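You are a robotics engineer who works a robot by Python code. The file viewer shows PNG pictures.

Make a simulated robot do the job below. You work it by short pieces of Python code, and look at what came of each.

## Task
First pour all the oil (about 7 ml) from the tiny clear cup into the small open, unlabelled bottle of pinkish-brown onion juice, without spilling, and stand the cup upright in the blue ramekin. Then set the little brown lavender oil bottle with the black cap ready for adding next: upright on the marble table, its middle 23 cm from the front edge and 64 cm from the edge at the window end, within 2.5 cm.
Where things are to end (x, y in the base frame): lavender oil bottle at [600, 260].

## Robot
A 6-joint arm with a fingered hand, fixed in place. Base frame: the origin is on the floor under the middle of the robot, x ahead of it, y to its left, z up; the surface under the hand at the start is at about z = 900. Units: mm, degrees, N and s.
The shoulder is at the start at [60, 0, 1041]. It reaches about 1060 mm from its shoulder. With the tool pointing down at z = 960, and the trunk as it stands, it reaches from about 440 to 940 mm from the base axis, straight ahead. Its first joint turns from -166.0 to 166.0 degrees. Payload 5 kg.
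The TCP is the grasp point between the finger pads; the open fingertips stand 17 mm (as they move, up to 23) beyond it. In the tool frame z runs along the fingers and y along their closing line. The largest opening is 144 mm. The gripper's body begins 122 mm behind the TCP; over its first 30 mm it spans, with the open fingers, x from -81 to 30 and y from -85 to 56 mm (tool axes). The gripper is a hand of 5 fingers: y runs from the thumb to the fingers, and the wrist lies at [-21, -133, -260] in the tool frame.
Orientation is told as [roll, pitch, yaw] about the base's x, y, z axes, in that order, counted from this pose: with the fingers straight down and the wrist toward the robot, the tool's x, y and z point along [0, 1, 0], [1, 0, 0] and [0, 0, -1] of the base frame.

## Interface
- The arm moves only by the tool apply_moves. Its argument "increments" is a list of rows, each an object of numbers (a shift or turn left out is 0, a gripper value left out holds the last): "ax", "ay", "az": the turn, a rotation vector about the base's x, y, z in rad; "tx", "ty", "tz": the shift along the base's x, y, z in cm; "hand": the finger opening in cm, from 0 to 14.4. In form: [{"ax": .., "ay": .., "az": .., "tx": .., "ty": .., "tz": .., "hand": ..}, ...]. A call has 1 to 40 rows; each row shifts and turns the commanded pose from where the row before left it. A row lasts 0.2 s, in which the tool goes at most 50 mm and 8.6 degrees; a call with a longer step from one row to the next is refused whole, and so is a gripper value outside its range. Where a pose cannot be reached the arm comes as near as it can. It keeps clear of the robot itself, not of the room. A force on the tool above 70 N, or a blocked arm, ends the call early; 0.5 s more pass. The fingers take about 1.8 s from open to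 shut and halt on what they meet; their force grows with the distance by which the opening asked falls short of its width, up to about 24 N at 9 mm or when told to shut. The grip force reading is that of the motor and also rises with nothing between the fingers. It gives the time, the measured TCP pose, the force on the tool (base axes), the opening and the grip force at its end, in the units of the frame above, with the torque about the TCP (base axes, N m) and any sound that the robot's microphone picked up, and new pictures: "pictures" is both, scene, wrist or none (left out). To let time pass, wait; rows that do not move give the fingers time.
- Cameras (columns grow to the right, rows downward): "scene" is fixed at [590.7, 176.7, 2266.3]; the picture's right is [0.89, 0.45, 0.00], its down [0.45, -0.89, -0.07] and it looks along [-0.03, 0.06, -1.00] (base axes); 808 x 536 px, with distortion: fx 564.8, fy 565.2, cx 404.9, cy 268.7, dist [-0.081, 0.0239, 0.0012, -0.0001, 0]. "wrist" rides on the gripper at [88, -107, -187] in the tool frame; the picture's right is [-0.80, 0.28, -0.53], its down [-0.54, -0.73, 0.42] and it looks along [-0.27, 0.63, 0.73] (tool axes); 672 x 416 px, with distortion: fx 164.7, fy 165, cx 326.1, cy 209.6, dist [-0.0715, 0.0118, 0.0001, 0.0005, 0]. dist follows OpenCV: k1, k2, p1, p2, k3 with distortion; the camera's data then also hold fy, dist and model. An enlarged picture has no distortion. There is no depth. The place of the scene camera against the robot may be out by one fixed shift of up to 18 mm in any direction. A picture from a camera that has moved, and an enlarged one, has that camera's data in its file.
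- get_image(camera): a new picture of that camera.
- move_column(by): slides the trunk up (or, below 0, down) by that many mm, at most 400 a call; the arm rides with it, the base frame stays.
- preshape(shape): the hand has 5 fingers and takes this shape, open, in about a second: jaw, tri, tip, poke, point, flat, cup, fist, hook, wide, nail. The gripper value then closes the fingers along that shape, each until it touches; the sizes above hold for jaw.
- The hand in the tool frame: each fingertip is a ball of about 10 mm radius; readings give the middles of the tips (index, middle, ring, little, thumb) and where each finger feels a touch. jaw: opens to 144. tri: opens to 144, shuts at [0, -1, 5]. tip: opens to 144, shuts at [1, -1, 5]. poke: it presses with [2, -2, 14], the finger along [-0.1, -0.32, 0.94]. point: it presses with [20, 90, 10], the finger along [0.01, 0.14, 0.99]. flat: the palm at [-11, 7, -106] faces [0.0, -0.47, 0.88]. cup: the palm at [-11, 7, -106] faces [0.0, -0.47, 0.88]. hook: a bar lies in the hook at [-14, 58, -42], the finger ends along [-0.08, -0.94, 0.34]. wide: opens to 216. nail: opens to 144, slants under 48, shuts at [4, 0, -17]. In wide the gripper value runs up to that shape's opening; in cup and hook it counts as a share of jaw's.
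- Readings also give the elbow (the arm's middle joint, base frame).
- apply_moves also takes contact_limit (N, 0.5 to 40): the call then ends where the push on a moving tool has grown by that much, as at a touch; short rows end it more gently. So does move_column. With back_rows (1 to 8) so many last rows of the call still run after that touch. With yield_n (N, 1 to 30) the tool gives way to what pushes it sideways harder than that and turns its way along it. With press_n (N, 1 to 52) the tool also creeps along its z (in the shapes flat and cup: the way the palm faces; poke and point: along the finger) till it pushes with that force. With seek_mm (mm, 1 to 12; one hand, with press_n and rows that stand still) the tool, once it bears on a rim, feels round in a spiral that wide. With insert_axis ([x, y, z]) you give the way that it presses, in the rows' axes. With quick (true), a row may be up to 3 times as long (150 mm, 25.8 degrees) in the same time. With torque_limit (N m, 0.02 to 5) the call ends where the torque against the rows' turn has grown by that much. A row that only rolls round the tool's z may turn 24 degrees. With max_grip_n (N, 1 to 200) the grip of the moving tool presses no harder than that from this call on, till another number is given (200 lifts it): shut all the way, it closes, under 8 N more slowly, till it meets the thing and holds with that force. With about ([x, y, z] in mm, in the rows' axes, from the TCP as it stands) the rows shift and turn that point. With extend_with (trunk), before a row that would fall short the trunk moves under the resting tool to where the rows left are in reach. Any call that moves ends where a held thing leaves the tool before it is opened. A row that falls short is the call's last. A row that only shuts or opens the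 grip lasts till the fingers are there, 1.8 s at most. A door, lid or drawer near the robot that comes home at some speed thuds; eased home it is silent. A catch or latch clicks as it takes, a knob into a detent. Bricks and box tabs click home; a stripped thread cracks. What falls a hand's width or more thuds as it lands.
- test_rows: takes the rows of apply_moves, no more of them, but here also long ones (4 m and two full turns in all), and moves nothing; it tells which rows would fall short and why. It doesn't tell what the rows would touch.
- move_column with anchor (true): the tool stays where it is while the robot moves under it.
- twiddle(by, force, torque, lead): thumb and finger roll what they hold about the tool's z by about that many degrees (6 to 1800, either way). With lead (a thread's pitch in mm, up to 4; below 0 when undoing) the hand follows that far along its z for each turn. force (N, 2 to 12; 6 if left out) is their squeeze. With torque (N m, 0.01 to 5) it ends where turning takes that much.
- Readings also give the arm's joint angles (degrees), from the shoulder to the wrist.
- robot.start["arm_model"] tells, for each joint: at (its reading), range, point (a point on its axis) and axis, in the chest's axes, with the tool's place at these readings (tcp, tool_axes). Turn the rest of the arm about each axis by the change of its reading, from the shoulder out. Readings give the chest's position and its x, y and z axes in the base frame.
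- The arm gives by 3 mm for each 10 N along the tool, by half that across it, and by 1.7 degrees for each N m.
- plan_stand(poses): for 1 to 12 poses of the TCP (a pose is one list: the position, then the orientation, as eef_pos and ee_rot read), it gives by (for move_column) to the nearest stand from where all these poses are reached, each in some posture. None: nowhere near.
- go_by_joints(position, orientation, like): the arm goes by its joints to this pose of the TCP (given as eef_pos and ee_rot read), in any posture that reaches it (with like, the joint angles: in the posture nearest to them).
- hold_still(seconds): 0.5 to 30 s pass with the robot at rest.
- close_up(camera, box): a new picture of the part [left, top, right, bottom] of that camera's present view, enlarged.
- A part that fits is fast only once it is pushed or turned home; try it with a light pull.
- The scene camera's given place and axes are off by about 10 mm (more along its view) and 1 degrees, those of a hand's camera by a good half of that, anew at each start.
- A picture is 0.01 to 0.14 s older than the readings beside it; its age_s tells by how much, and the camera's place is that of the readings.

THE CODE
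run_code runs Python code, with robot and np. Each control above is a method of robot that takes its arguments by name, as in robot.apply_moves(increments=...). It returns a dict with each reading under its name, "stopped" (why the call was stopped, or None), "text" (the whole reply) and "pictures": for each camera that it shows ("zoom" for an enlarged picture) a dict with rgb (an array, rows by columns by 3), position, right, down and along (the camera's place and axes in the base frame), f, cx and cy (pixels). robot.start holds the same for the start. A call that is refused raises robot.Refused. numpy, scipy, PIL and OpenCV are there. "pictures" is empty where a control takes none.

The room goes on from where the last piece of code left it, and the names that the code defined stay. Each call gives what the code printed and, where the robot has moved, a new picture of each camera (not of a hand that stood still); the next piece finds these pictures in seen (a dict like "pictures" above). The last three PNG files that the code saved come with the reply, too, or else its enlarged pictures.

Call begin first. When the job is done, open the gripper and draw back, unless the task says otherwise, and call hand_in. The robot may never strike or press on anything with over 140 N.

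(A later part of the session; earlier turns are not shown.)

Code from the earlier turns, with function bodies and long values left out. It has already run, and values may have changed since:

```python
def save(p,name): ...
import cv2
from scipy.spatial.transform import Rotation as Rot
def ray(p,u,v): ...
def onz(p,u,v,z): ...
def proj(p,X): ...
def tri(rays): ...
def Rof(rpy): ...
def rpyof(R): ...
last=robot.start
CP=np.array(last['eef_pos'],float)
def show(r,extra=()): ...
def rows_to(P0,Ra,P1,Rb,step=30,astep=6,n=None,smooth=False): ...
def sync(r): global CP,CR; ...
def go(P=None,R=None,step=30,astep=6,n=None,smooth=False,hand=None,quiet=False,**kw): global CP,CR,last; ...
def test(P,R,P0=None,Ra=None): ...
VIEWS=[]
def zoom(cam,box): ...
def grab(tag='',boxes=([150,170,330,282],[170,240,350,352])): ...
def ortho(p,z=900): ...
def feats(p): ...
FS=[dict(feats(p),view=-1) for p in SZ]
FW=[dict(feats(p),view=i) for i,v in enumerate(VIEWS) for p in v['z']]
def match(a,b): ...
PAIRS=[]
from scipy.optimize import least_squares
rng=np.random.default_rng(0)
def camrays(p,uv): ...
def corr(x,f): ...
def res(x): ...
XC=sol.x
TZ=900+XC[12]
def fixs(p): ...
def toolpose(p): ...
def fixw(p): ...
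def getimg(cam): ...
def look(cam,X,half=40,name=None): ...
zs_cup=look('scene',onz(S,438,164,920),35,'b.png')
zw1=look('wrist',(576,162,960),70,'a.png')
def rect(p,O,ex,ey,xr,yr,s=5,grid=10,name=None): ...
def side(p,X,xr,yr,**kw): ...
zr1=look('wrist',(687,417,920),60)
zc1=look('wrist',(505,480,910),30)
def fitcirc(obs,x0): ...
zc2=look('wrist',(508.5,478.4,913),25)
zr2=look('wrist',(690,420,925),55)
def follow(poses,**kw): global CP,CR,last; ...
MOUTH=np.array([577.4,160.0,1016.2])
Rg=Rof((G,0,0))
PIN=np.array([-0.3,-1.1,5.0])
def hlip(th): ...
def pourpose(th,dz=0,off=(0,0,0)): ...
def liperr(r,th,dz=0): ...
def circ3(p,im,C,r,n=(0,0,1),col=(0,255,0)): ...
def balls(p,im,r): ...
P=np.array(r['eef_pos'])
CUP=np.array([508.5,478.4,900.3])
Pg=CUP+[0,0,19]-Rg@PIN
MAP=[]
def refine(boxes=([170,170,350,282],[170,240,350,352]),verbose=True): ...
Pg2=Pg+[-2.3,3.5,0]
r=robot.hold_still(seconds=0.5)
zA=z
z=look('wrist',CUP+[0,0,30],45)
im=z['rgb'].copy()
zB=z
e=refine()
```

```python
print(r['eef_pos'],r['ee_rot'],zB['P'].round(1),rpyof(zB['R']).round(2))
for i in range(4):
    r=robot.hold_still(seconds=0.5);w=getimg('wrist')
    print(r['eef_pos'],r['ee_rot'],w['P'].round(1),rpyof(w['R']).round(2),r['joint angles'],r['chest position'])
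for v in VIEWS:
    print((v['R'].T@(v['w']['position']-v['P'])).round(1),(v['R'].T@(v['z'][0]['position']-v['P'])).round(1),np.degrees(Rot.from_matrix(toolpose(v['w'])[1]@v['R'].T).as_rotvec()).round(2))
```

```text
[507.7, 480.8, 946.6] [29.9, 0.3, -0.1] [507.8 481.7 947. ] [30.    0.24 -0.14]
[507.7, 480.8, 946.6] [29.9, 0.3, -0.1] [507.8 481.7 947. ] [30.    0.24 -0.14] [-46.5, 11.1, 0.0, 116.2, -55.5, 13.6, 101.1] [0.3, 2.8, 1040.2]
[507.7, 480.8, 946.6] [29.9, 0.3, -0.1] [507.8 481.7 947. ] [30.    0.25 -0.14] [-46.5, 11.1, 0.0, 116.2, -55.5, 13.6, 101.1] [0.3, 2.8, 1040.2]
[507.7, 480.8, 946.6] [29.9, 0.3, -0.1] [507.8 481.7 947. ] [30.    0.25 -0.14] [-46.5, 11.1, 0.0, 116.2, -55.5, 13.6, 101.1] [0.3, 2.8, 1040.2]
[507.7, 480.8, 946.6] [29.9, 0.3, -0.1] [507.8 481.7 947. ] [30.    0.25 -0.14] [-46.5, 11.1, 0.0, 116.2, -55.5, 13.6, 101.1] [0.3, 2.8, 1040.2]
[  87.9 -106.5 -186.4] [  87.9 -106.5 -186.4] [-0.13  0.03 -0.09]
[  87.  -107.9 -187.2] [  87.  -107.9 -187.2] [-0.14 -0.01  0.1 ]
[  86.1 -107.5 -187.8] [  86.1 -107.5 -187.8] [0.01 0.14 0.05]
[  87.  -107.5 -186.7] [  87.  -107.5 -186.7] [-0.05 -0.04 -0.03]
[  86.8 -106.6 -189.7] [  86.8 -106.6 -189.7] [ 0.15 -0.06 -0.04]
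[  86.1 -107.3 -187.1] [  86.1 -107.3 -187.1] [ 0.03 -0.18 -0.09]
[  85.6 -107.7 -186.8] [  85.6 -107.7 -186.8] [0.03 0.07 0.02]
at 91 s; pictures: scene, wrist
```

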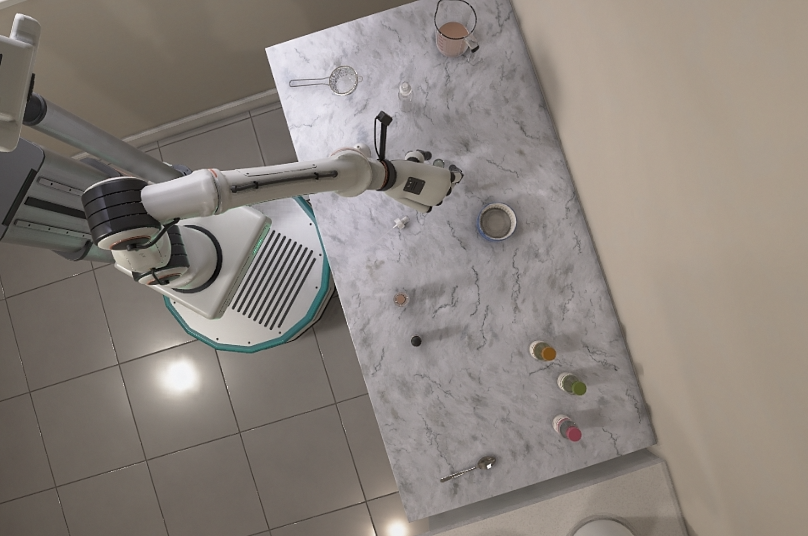

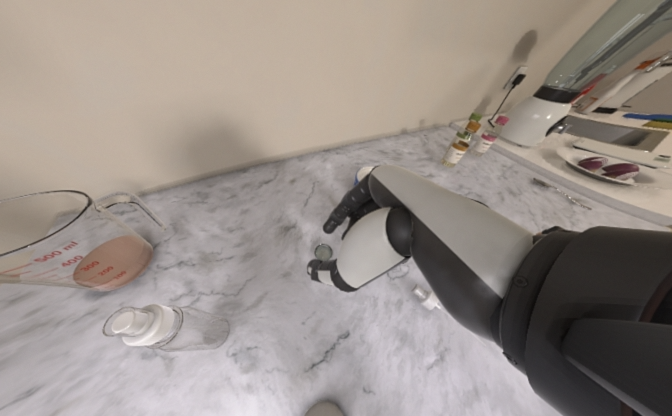

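```python
a=onz(zA,241,166,941.5);b=onz(zA,592,343,941);c=onz(zA,398,286,927.5)
print(a.round(1),b.round(1),((a+b)/2).round(1),c.round(1))
def fixe(z,e):
    q=dict(z);Q=Rot.from_rotvec(np.radians(e[3:])).as_matrix()
    q['position']=z['P']+e[:3]+Q@(z['position']-z['P']);q['P']=z['P']+e[:3];q['R']=Q@z['R']
    for k in('right','down','along'): q[k]=Q@z[k]
    return q
zb=fixe(zB,e)
print('tips',tri([ray(zA,592,343),ray(zb,354,60)]),tri([ray(zA,241,166),ray(zb,262,325)]))
print('cup',tri([ray(zA,398,286),ray(zb,320,226)]))
print(zb['P'],CP)
rect(zA,(508,478,941),(1,0,0),(0,1,0),(-55,55),(-25,25),s=8,grid=5,name='a.png')
```

```text
[475.8 480.6 941.5] [542.5 481.1 941. ] [509.2 480.8 941.2] [507.9 477.8 927.5]
tips (array([542.45823372, 481.642508  , 938.94251641]), [np.float64(0.058500416331454794), np.float64(0.058500416331332884)]) (array([475.74758793, 481.37328832, 939.68409064]), [np.float64(0.37985298332748774), np.float64(0.3798529833274165)])
cup (array([507.48501809, 478.63216475, 922.77912161]), [np.float64(0.2440731396511012), np.float64(0.24407313965117688)])
[508.58436991 479.44333438 947.45694894] [507.3        479.65980762 947.78012702]
at 91 s; pictures: a.png
```

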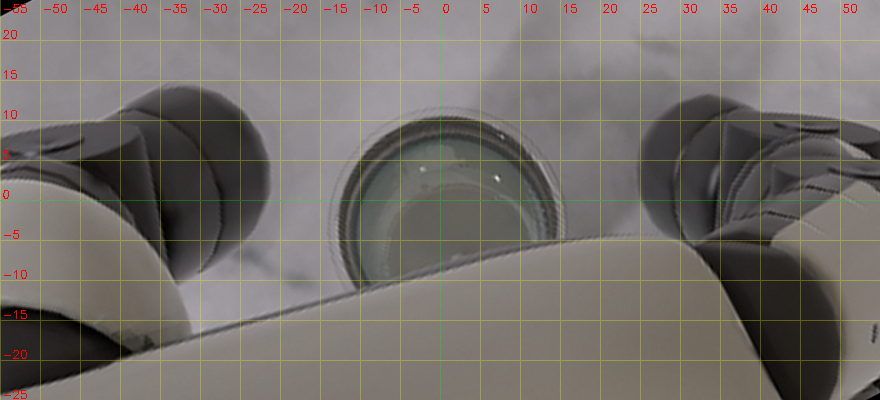

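```python
go((506.1,477.2,945),Rg,step=3,quiet=True)
go((506.1,477.2,924),Rg,step=3,contact_limit=4)
r=robot.hold_still(seconds=0.5);show(r,('mean force',))
zA=look('scene',CUP+[0,0,25],45)
rect(zA,(508,478,918),(1,0,0),(0,1,0),(-55,55),(-25,25),s=8,grid=5,name='a.png')
zB=look('wrist',CUP+[0,0,20],45,'b.png')
e=refine();print(fixe(zB,e)['P'])
```

```text
{'stopped': None, 'clock': 93.1, 'eef_pos': [506.3, 477.6, 921.6], 'ee_rot': [29.9, 0.3, 0.0], 'contact_force': [0.7, 0.0, -0.3], 'grip_width': 43.9, 'grasp_force': 0.0, 'joint angles': [-46.4, 13.0, 0.0, 117.8, -69.8, 11.5, 116.7], 'elbow': [142.7, 83.8, 1378.0]}
{'stopped': None, 'clock': 93.6, 'eef_pos': [506.3, 477.7, 922.0], 'ee_rot': [29.9, 0.3, -0.1], 'contact_force': [0.1, -0.3, -0.3], 'grip_width': 43.9, 'grasp_force': 0.0, 'joint angles': [-46.4, 12.9, 0.0, 117.8, -69.8, 11.5, 116.7], 'elbow': [142.7, 83.8, 1378.0], 'mean force': [0.26, -0.17, 0.03]}
n 598 tool err [ 1.24 -2.73  0.24 -0.07 -0.07 -0.04] rms 0.24
[507.38437126 476.51456872 923.80214439]
at 94 s; pictures: scene, wrist, a.png, b.png
```

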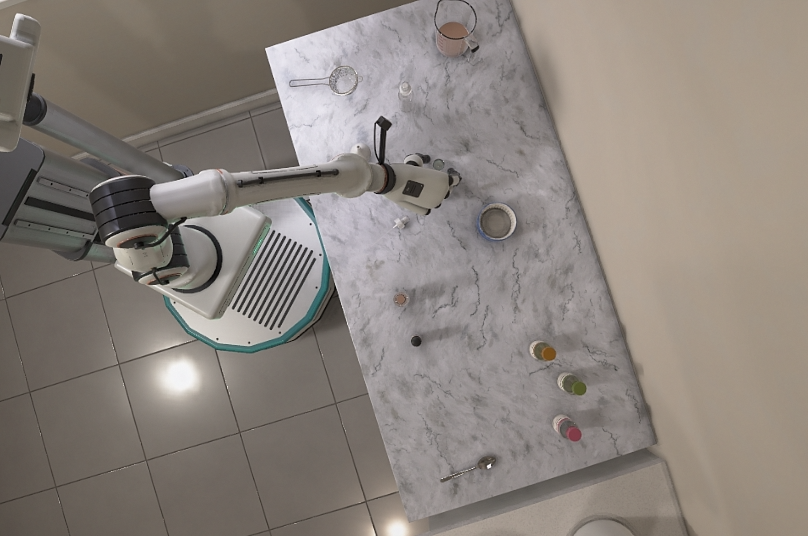

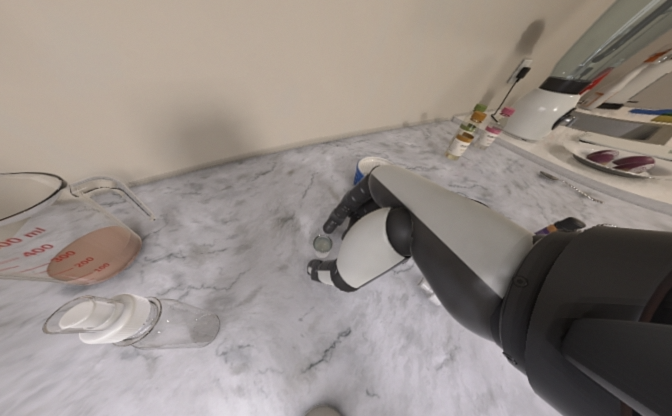

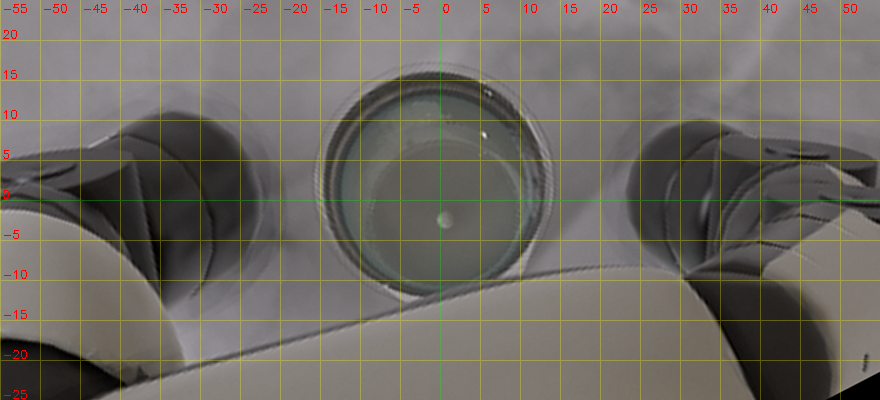

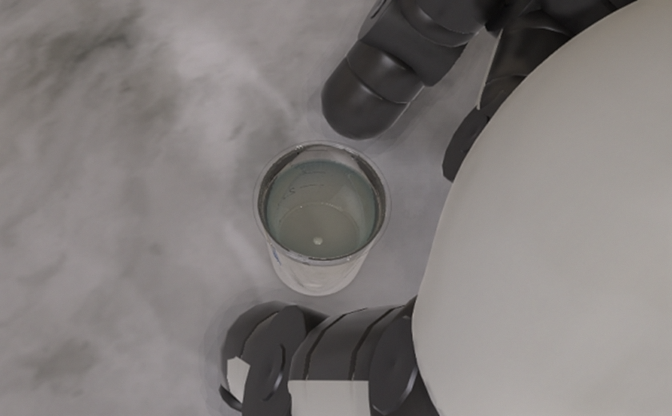

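```python
r=robot.apply_moves(increments=[{'hand':3.3}],max_grip_n=4);show(r,('fingertips',))
zA=look('scene',CUP+[0,0,25],45)
rect(zA,(508,478,918),(1,0,0),(0,1,0),(-55,55),(-25,25),s=8,grid=5,name='a.png')
```

```text
{'stopped': None, 'clock': 94.5, 'eef_pos': [506.3, 477.7, 922.0], 'ee_rot': [29.9, 0.3, -0.1], 'contact_force': [-0.3, -0.7, -1.0], 'grip_width': 33.1, 'grasp_force': 0.0, 'joint angles': [-46.4, 12.9, 0.0, 117.8, -69.8, 11.5, 116.7], 'elbow': [142.7, 83.8, 1378.0], 'fingertips': [[0.0, 27.5, 5.7], [-12.1, -6.1, -68.0], [-34.5, -10.9, -79.5], [-51.7, -11.0, -87.2], [0.6, -27.3, 3.4]]}
at 95 s; pictures: scene, wrist, a.png
```

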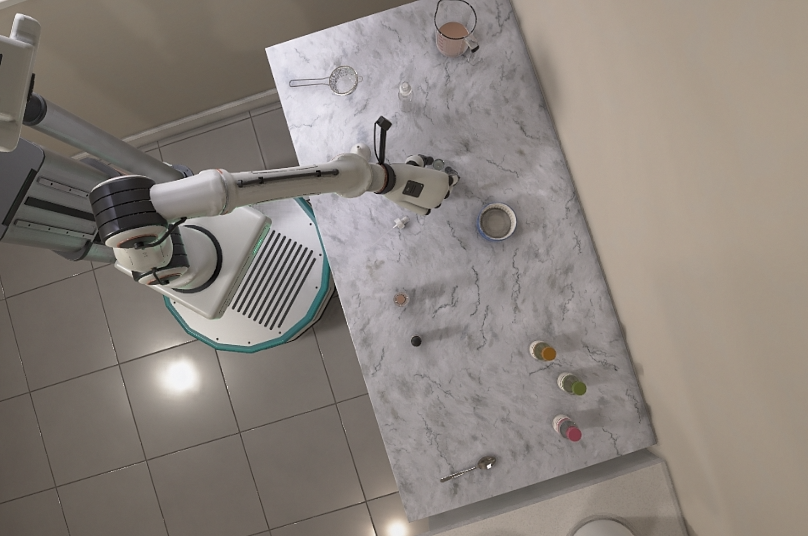

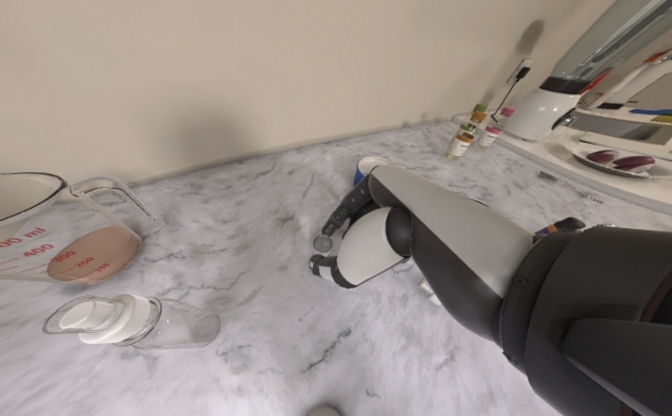

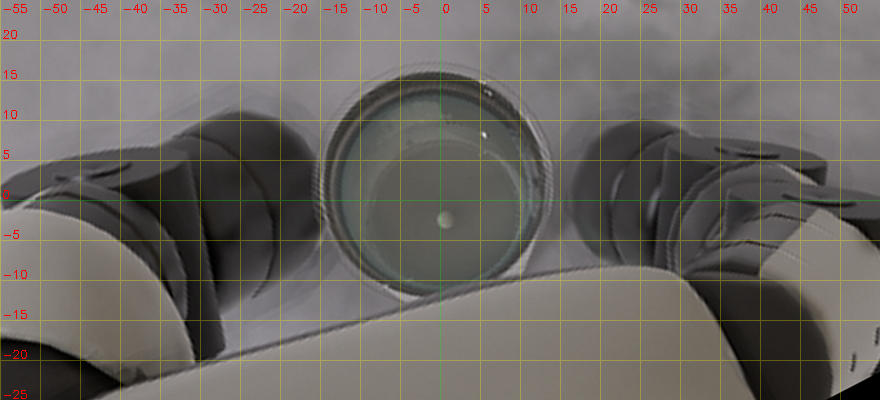

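```python
r=robot.apply_moves(increments=[{'hand':0},{},{},{}],max_grip_n=4);print(r['text'])
zA=look('scene',CUP+[0,0,25],45)
rect(zA,(508,478,918),(1,0,0),(0,1,0),(-55,55),(-25,25),s=8,grid=5,name='a.png')
BOXC=[298,228,346,258]
zg0=fixw(zoom('wrist',BOXC));save(zg0,'b.png')
```

```text
clock: 96.1
eef_pos: [506.3, 477.6, 922.1]
ee_rot: [29.9, 0.3, -0.1]
contact_force: [0.3, 0.0, 1.4]
mean force: [0.12, 0.04, 0.21]
torque: [0.04, -0.01, 0.0]
grip_width: 18.5
grasp_force: 3.9
shape: tip
fingertips: [[0.9, 20.2, 5.8], [-12.0, -4.6, -76.6], [-35.4, -9.1, -87.7], [-51.9, -8.9, -95.9], [0.0, -23.1, 5.2]]
touch: [[0.2, 12.6, 4.4], -, -, -, [1.7, -13.1, 4.2]]
joint angles: [-46.4, 12.9, 0.0, 117.8, -69.7, 11.5, 116.6]
elbow: [142.7, 83.8, 1378.0]
joints allow a turn about the tool's z of: [200.0, 0.0]
trunk travel left (down, up): [-450.0, 140.0]
chest position: [0.3, 2.8, 1040.2]
chest axes: [[1.0, 0.0, -0.0006], [0.0, 1.0, -0.0014], [0.0006, 0.0014, 1.0]]
at 96 s; pictures: scene, wrist, a.png, b.png
```

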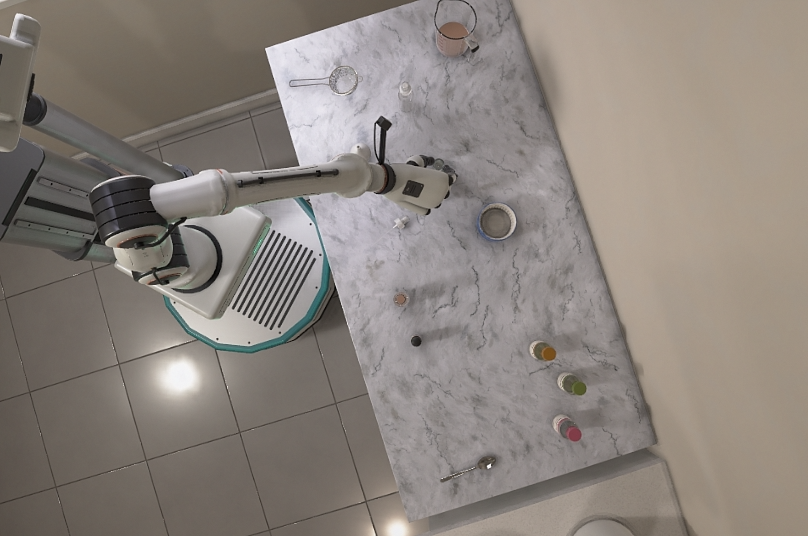

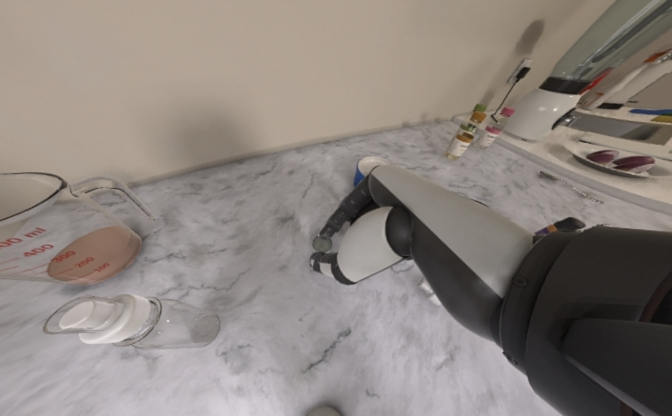

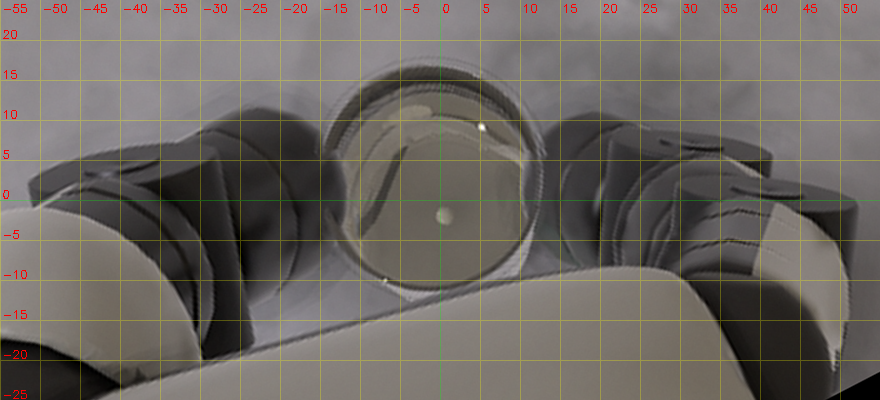

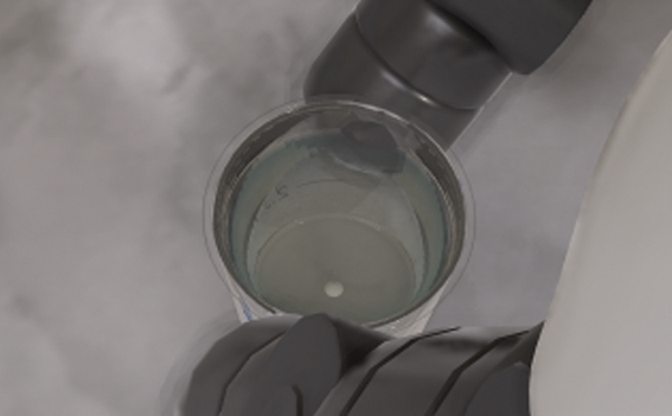

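```python
go(CP+[0,0,15],Rg,n=10,smooth=True)
zg1=fixw(zoom('wrist',BOXC));save(zg1,'a.png')
print(last['touch'] if 'touch' in last else last['text'])
go(CP+[0,0,50],Rg,n=16,smooth=True)
zg2=fixw(zoom('wrist',BOXC));save(zg2,'b.png')
print(last['touch'] if 'touch' in last else last['text'])
```

```text
{'stopped': None, 'clock': 98.5, 'eef_pos': [508.4, 477.5, 938.1], 'ee_rot': [29.9, 0.3, -0.1], 'contact_force': [-0.2, -0.1, -0.5], 'grip_width': 18.4, 'grasp_force': 4.0, 'joint angles': [-46.3, 11.5, 0.0, 117.1, -60.0, 12.7, 106.2], 'elbow': [136.3, 78.5, 1379.8]}
[[0.9, 11.7, 5.0], None, None, None, [0.6, -13.7, 4.6]]
{'stopped': None, 'clock': 102.3, 'eef_pos': [506.1, 477.7, 988.1], 'ee_rot': [29.9, 0.3, -0.1], 'contact_force': [0.2, -0.3, -0.1], 'grip_width': 18.4, 'grasp_force': 3.9, 'joint angles': [-46.4, 7.4, 0.0, 114.4, -40.5, 18.3, 83.3], 'elbow': [115.1, 62.1, 1388.1]}
[[0.4, 12.7, 5.5], None, None, None, [0.6, -13.8, 4.3]]
at 102 s; pictures: scene, wrist, a.png, b.png
```

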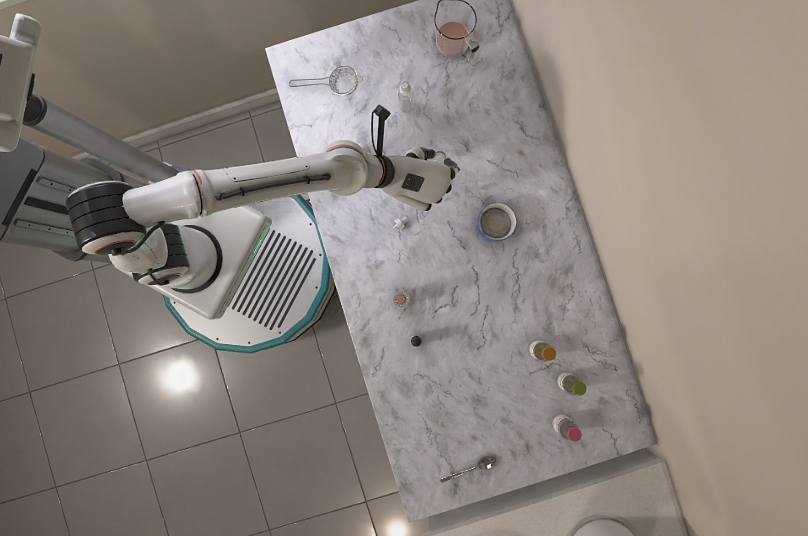

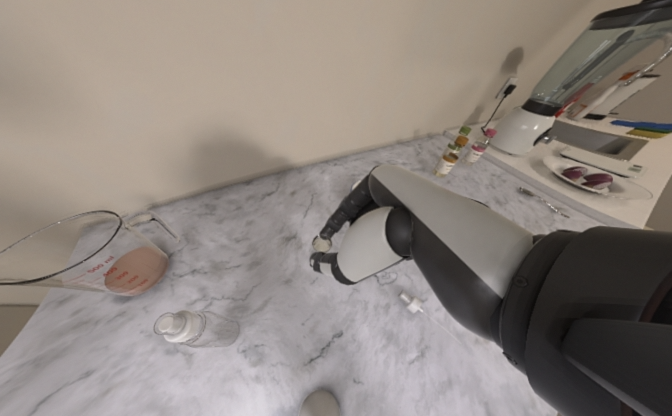

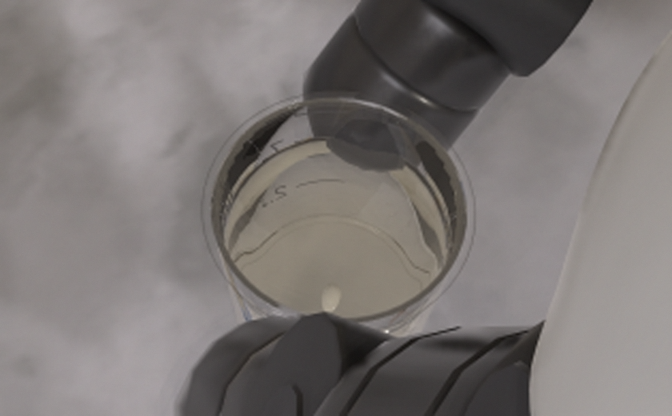

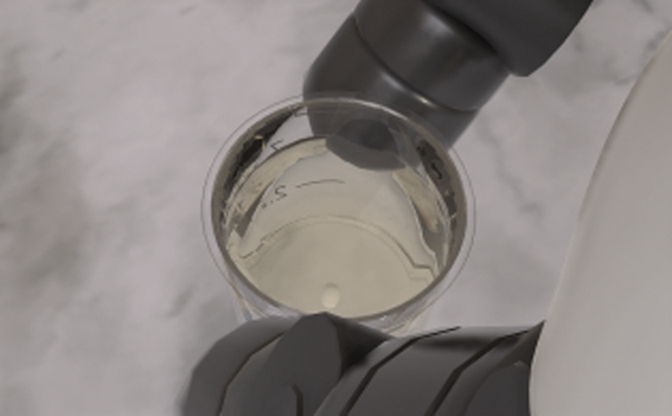

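```python
go((510,470,1080),Rg,n=20,smooth=True,quiet=True)
go((577,135,1075),Rg,n=40,smooth=True)
r=robot.hold_still(seconds=0.5)
zs0=look('scene',(577,150,1060),35);save(zs0,'a.png')
zg3=fixw(zoom('wrist',[280,222,346,264]));save(zg3,'b.png')
z=look('scene',CUP,45,'c.png')
```

```text
{'stopped': None, 'clock': 115.4, 'eef_pos': [577.2, 136.7, 1073.7], 'ee_rot': [29.9, 0.3, -0.1], 'contact_force': [-0.1, 0.2, 0.2], 'grip_width': 18.4, 'grasp_force': 4.1, 'joint angles': [1.8, -8.5, 0.0, 119.1, 31.9, 43.6, -30.2], 'elbow': [43.3, 1.5, 1398.3]}
at 116 s; pictures: scene, wrist, a.png, b.png, c.png
```

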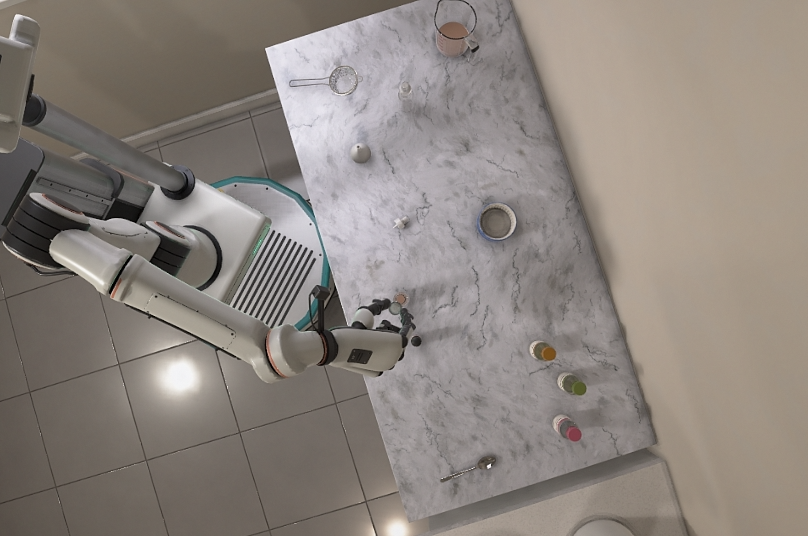

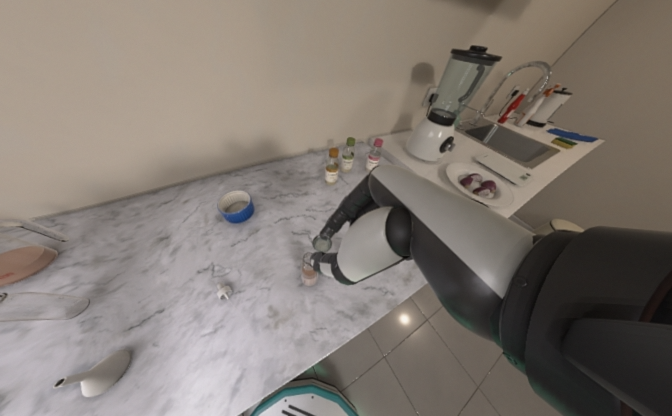

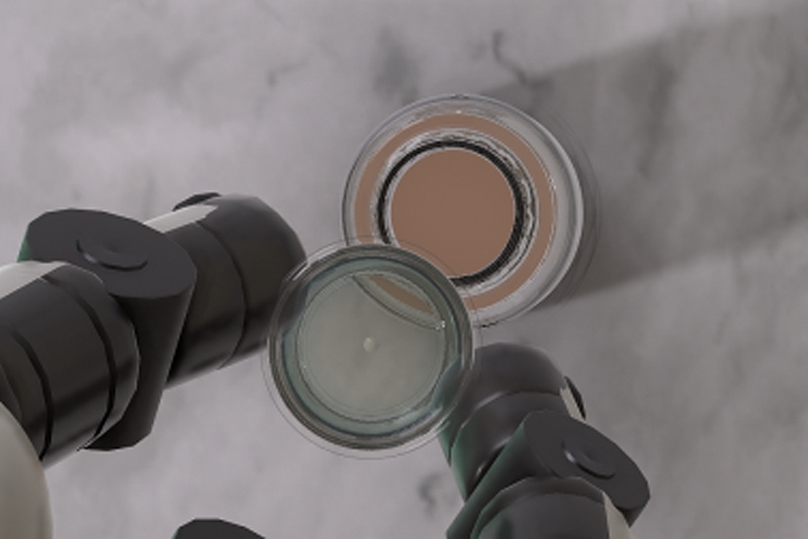

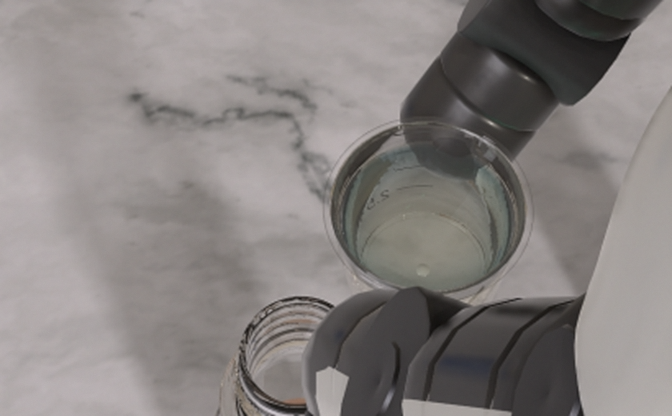

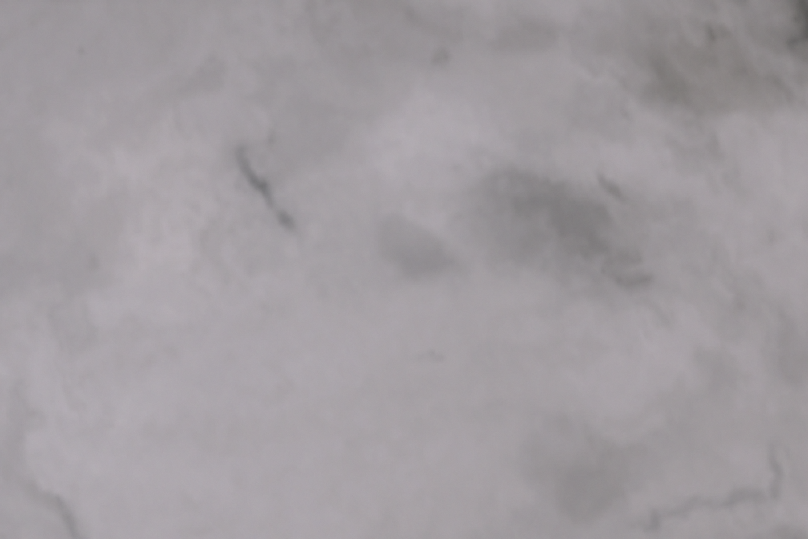

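```python
e=refine();zb=fixe(zg3,e);print('tool',zb['P'].round(1),rpyof(zb['R']).round(2),'cmd',CP)
print('rim',fitcirc([(zs0,[(262,347),(481,347),(371,236),(371,459),(293,425)]),(zb,[(323,205),(534,205),(428,116),(354,143),(503,140),(505,272),(350,270)])],[577,137,1078,15]))
print('rim c',tri([ray(zs0,371.5,347.5),ray(zb,428.5,207)]))
print('mouth',onz(zs0,453,213,1016))
print('mouth fit',fitcirc([(zs0,[(379,213),(527,213),(453,139)]),(zb,[(238,350),(300,295),(262,310),(250,398)])],[577,160,1016,10.4]))
im=zs0['rgb'].copy();circ3(zs0,im,MOUTH,8.75);circ3(zs0,im,CP+Rg@PIN+[0,0,8],15);save(im,'a.png')
im=zb['rgb'].copy();circ3(zb,im,MOUTH,10.4);circ3(zb,im,CP+Rg@PIN+[0,0,8],15);save(im,'b.png')
print(CP+Rg@PIN+[0,0,8])
```

```text
n 1896 tool err [ 0.06 -1.36 -0.68  0.01 -0.01  0.03] rms 0.26
tool [ 577.6  136.1 1074.2] [30.01  0.25 -0.14] cmd [ 577.  135. 1075.]
rim (array([ 577.64,  138.96, 1075.91,   15.  ]), np.float64(0.55))
rim c (array([ 577.55969904,  139.02259556, 1075.24040459]), [np.float64(0.1398669452554911), np.float64(0.13986694525549923)])
mouth [ 577.47061297  159.62623859 1016.        ]
mouth fit (array([ 577.35,  159.45, 1009.83,   10.85]), np.float64(0.47))
[ 575.9         137.24019238 1078.51987298]
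at 116 s; pictures: a.png, b.png
```

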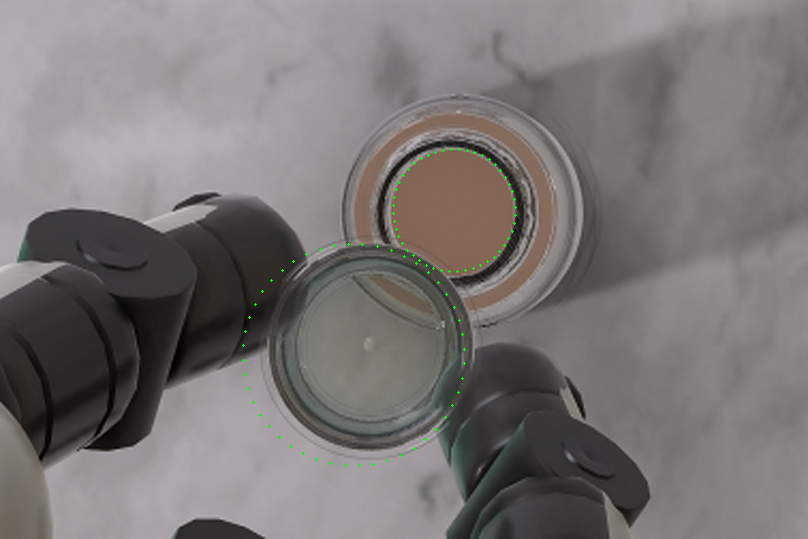

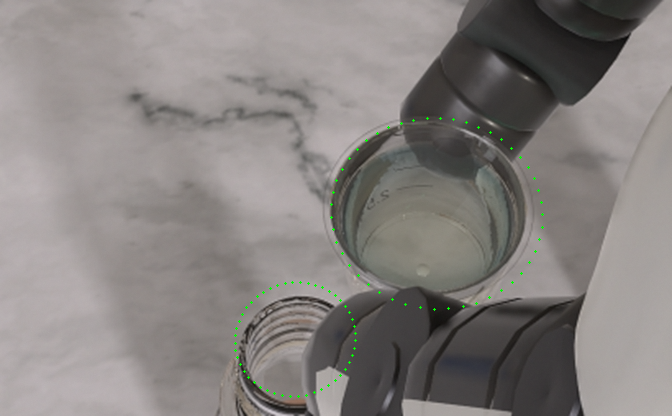

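```python
def unfixw(q):
    P,R=q['P'],q['R'];p=dict(q)
    Q=Rot.from_rotvec(R@np.radians(XC[9:12])).as_matrix()
    p['position']=q['position']-R@XC[6:9]
    for k in('right','down','along'): p[k]=Q.T@q[k]
    return p
VIEWS2=list(VIEWS)
extra=[[zw1],[zr1,zc1],[zc2,zr2],[zB]]
cur=[fixw(zoom('wrist',b)) for b in ([170,170,350,282],[170,240,350,352])]
extra.append(cur)
PAIRS2=list(PAIRS);FW2=list(FW)
for zs in extra:
    i=len(VIEWS2);VIEWS2.append(dict(P=zs[0]['P'],R=zs[0]['R']))
    for q in zs:
        try: f=dict(feats(unfixw(q)),view=i)
        except Exception as ex: print(i,'nofeat');continue
        n=0
        for a in FS+FW:
            try: g=match(a,f)
            except Exception: g=None
            if g is not None: PAIRS2.append((a,f,g));n+=len(g)
        print(i,n)
DAT=[]
for a,b,g in PAIRS2:
    g=g[rng.permutation(len(g))[:30]]
    DAT.append((a,camrays(a['p'],a['uv'][g[:,0]]),b,camrays(b['p'],b['uv'][g[:,1]])))
VIEWS0=VIEWS;VIEWS=VIEWS2;NV=len(VIEWS)
def res2(x):
    o=res(x);n=6*NV;o=o.copy()
    o[-n:]=(x[13:].reshape(-1,6)/np.array([.8,.8,.8,.05,.05,.05])).ravel()
    o[:-n-13]*=2
    return o
sol2=least_squares(res2,np.concatenate([XC[:13],np.zeros(6*NV)]),loss='soft_l1')
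X2=sol2.x;print(XC[:13].round(2));print(X2[:13].round(2));print(X2[13:].reshape(-1,6).round(2))
print(np.sqrt(np.diag(np.linalg.inv(sol2.jac.T@sol2.jac)))[:13].round(2))
```

```text
7 798
8 487
8 0
9 175
9 317
10 101
11 7423
11 3320
[ 15.22  -0.26 -34.98  -1.35   0.58   0.76  -0.7   -3.82  -3.43  -0.44
  -0.15  -0.38  -0.85]
[ 14.98   1.21 -38.28  -1.37   0.6    0.85  -0.79  -4.3   -4.73  -0.42
  -0.16  -0.47   2.47]
[[ 0.97 -1.37 -1.11  0.02  0.01 -0.06]
 [ 0.12 -0.07 -0.42  0.02 -0.03 -0.03]
 [ 0.54  0.3  -0.11  0.06 -0.04  0.02]
 [-0.24 -0.2   0.24  0.03 -0.02  0.  ]
 [-0.14  0.08  0.03 -0.02  0.03 -0.02]
 [-0.57  1.61  0.19 -0.02  0.03  0.08]
 [ 0.23  1.95  0.22  0.   -0.03  0.01]
 [-0.88  0.3  -0.26 -0.09 -0.01 -0.08]
 [-1.72 -1.11  0.23 -0.    0.03 -0.  ]
 [-0.41 -0.22  0.22 -0.02  0.01  0.04]
 [ 1.56 -2.61  1.33  0.   -0.   -0.02]
 [ 0.43  0.6  -0.44  0.01  0.01  0.03]]
[1.48 1.25 3.13 0.05 0.05 0.04 0.64 0.78 0.76 0.02 0.02 0.03 0.86]
at 116 s; pictures: 201_zoom.png, 202_zoom.png
```

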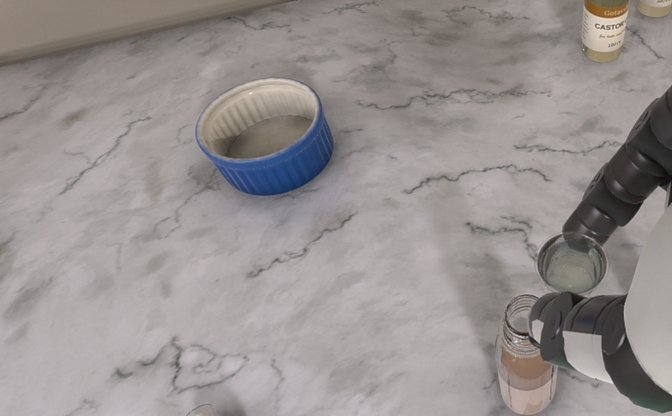

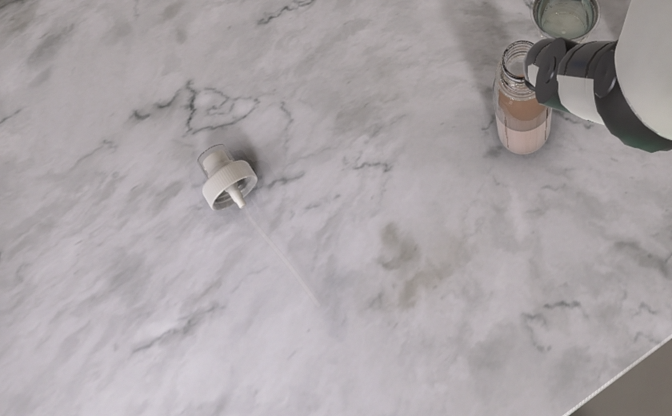

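```python
def unfixs(q):
    Q=Rot.from_rotvec(np.radians(XC[3:6])).as_matrix();p=dict(q)
    p['position']=q['position']-XC[0:3]
    for k in('right','down','along'): p[k]=Q.T@q[k]
    return p
rawS={n:unfixs(globals()[n]) for n in('zs0','zs_on','zs_cup','zs_ram','zs_lav')}
rawW={n:unfixw(globals()[n]) for n in('zg3','zw1','zw2','zc1','zc2','zr1','zr2')}
XC_old=XC;XC=X2;TZ=900+XC[12]
for n,p in rawS.items(): globals()[n]=fixs(p)
for n,p in rawW.items(): globals()[n]=fixw(p)
MAP=[]
for f in FS:
    q=fixs(f['p']);d=camrays(q,f['uv']);W=q['position']+d*((TZ-q['position'][2])/d[:,2])[:,None]
    MAP.append(dict(W=W,d=f['d']))
e=refine();zb=fixe(zg3,e);print('tool',zb['P'].round(1),rpyof(zb['R']).round(2),'cmd',CP)
print('rim c',tri([ray(zs0,371.5,347.5),ray(zb,428.5,207)]))
print('mouth',onz(zs0,453,213,1016))
print('mouth fit',fitcirc([(zs0,[(379,213),(527,213),(453,139)]),(zb,[(238,350),(300,295),(262,310),(250,398)])],[577,160,1016,10.4]))
M=onz(zs0,453,213,1016)
a=side(fixe(zw1,X2[13+6*7:19+6*7]),M,(-25,25),(-10,125),s=6)
b=side(fixe(zc2,X2[13+6*9:19+6*9]),onz(zs_cup,413,278,929),(-22,22),(-8,37),s=18,grid=5)
save(np.hstack([a,b]),'a.png')
```

```text
n 1906 tool err [ 0.47  0.57 -0.44  0.02  0.02  0.03] rms 0.25
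tool [ 578.   138.  1074.5] [30.01  0.27 -0.14] cmd [ 577.  135. 1075.]
rim c (array([ 577.05666616,  140.25824498, 1077.56000756]), [np.float64(0.13751300792241586), np.float64(0.13751300792234972)])
mouth [ 576.8533264   160.70397506 1016.        ]
mouth fit (array([ 576.79,  160.58, 1012.52,   10.8 ]), np.float64(0.48))
at 116 s; pictures: a.png
```

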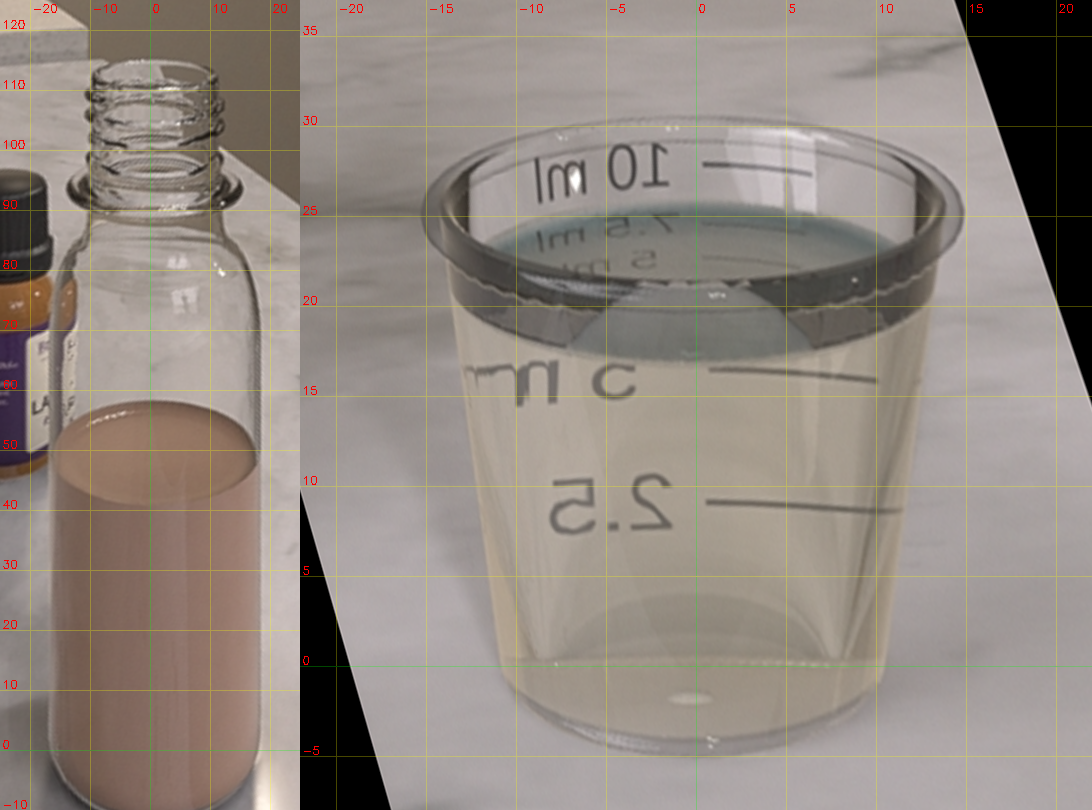

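```python
MOUTH=np.array([576.85,160.7,1015.3])
FIX=np.array([0.3,1.5,-0.7])
RIM_t=Rg.T@np.array([-0.25,3.75,4.5])
LIP_t=RIM_t+Rg.T@np.array([0,15,0.])
t=np.linspace(0,2*np.pi,90)
cupP=np.concatenate([np.stack([rr*np.cos(t),rr*np.sin(t)-15,np.full_like(t,-d)],1) for d,rr in [(0,15),(1,15)]+[(d,13.8-(d-1)*3.3/24.3) for d in np.linspace(1,25.5,50)]])
def clear(th,h,back):
    X=cupP@Rot.from_euler('x',-th,degrees=True).as_matrix().T+[0,-back,h]
    dr=np.maximum(np.hypot(X[:,0],X[:,1])-10.9,0);dz=np.maximum(X[:,2],0)
    return np.hypot(dr,dz).min()
THS=[0,8,12,17,20,25,30,35,40,50,60,75,90,105,120]
def back(th): return np.interp(th,[0,25,45,120],[3,3,2.5,2])
HS=[next(h for h in np.arange(3.5,40,0.25) if clear(th,h,back(th))>=1.6 and clear(th,h+2,back(th))>=1.6) for th in THS]
print(list(zip(THS,HS)))
def hlip(th): return np.interp(th,THS,HS)
def pourpose(th,dz=0):
    R=Rot.from_euler('x',-th,degrees=True).as_matrix()@Rg
    L=MOUTH+np.array([0,-back(th),hlip(th)+dz])
    return L-R@LIP_t-FIX,R
def cupgeom(th,dz=0):
    Q=Rot.from_euler('x',-th,degrees=True).as_matrix()
    L=MOUTH+np.array([0,-back(th),hlip(th)+dz]);return L,L-Q@[0,15,0],Q@[0,0,1]
def check(th,dz=0,ov=True):
    L,C,n=cupgeom(th,dz)
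    zs=look('scene',MOUTH+[0,-6,10],26);zw=look('wrist',MOUTH+[0,-6,10],28)
    im=zs['rgb'].copy()
    if ov: circ3(zs,im,MOUTH,9.1);circ3(zs,im,C,15,n,(255,0,0))
    save(im,'a.png');im=zw['rgb'].copy()
    if ov: circ3(zw,im,MOUTH,10.8);circ3(zw,im,C,15,n,(255,0,0))
    save(im,'b.png')
    return zs,zw
go(*pourpose(0,10),n=12,smooth=True,quiet=True)
follow([pourpose(t,10-t*0.5) for t in np.linspace(0,12,16)[1:]]);show(last,('touch',))
zs,zw=check(12,4)
```

```text
[(0, np.float64(27.25)), (8, np.float64(26.25)), (12, np.float64(23.75)), (17, np.float64(18.5)), (20, np.float64(16.25)), (25, np.float64(13.5)), (30, np.float64(11.5)), (35, np.float64(9.75)), (40, np.float64(8.5)), (50, np.float64(6.0)), (60, np.float64(4.25)), (75, np.float64(3.5)), (90, np.float64(3.5)), (105, np.float64(3.5)), (120, np.float64(3.5))]
{'stopped': None, 'clock': 121.6, 'eef_pos': [578.7, 139.7, 1042.9], 'ee_rot': [18.1, 0.2, -0.4], 'contact_force': [0.4, -0.3, -1.0], 'grip_width': 18.4, 'grasp_force': 4.0, 'joint angles': [-5.7, -7.9, 0.0, 119.3, 11.5, 35.9, -11.2], 'elbow': [49.2, -1.2, 1394.6], 'touch': [[0.7, 11.9, 5.1], None, None, None, [1.5, -14.8, 4.3]]}
at 122 s; pictures: scene, wrist, a.png, b.png
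```

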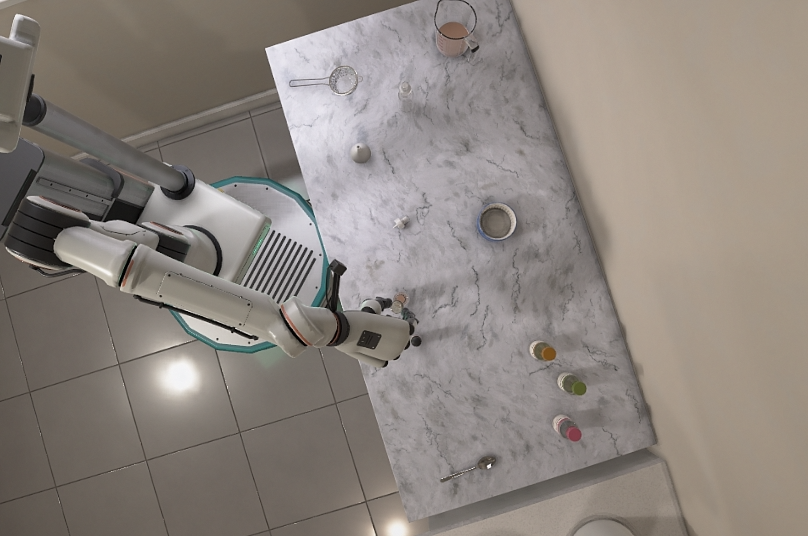

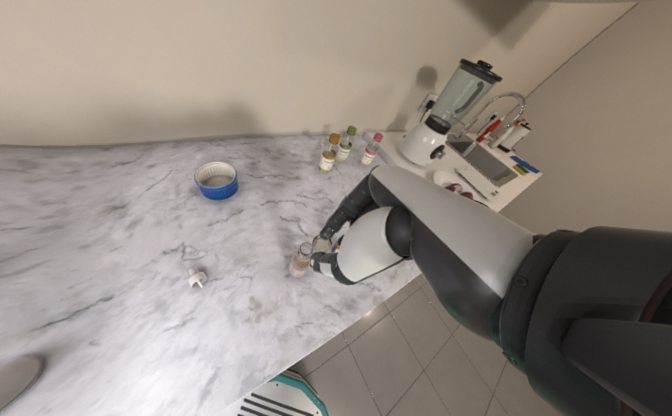

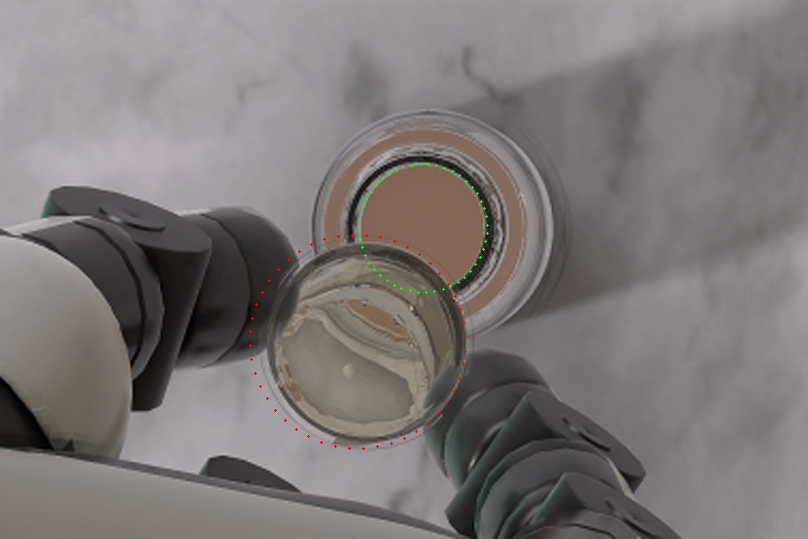

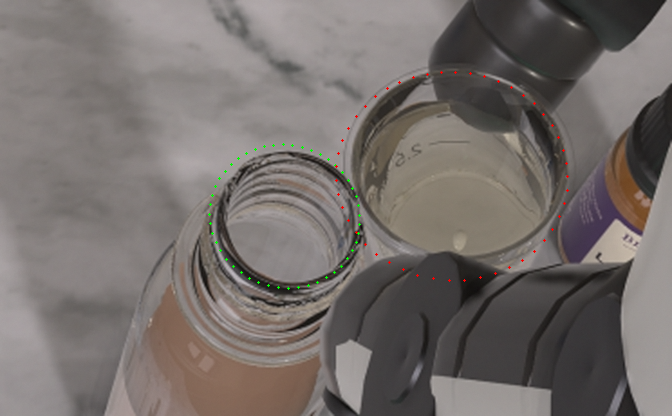

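```python
FIX=FIX+[1.1,0.4,0]
TH,DZ=12,4
def tilt(th,dz,rate=0.6):
    global TH,DZ
    n=max(2,int(np.ceil(abs(th-TH)/rate)));s=np.linspace(0,1,n+1)[1:]
    r=follow([pourpose(TH+(th-TH)*k,DZ+(dz-DZ)*k) for k in s]);TH,DZ=th,dz
    print(th,r['clock'],r['eef_pos'],CP.round(1),r['ee_rot'],r['contact_force'],r['grasp_force'],r.get('sound'))
    return r
tilt(20,0.5)
zs,zw=check(TH,DZ)
```

```text
20 125.3 [576.4, 139.2, 1034.5] [ 575.7  136.6 1034.9] [10.1, -0.1, -0.4] [-0.3, -0.5, -0.6] 4.3 None
at 125 s; pictures: scene, wrist, a.png, b.png
```

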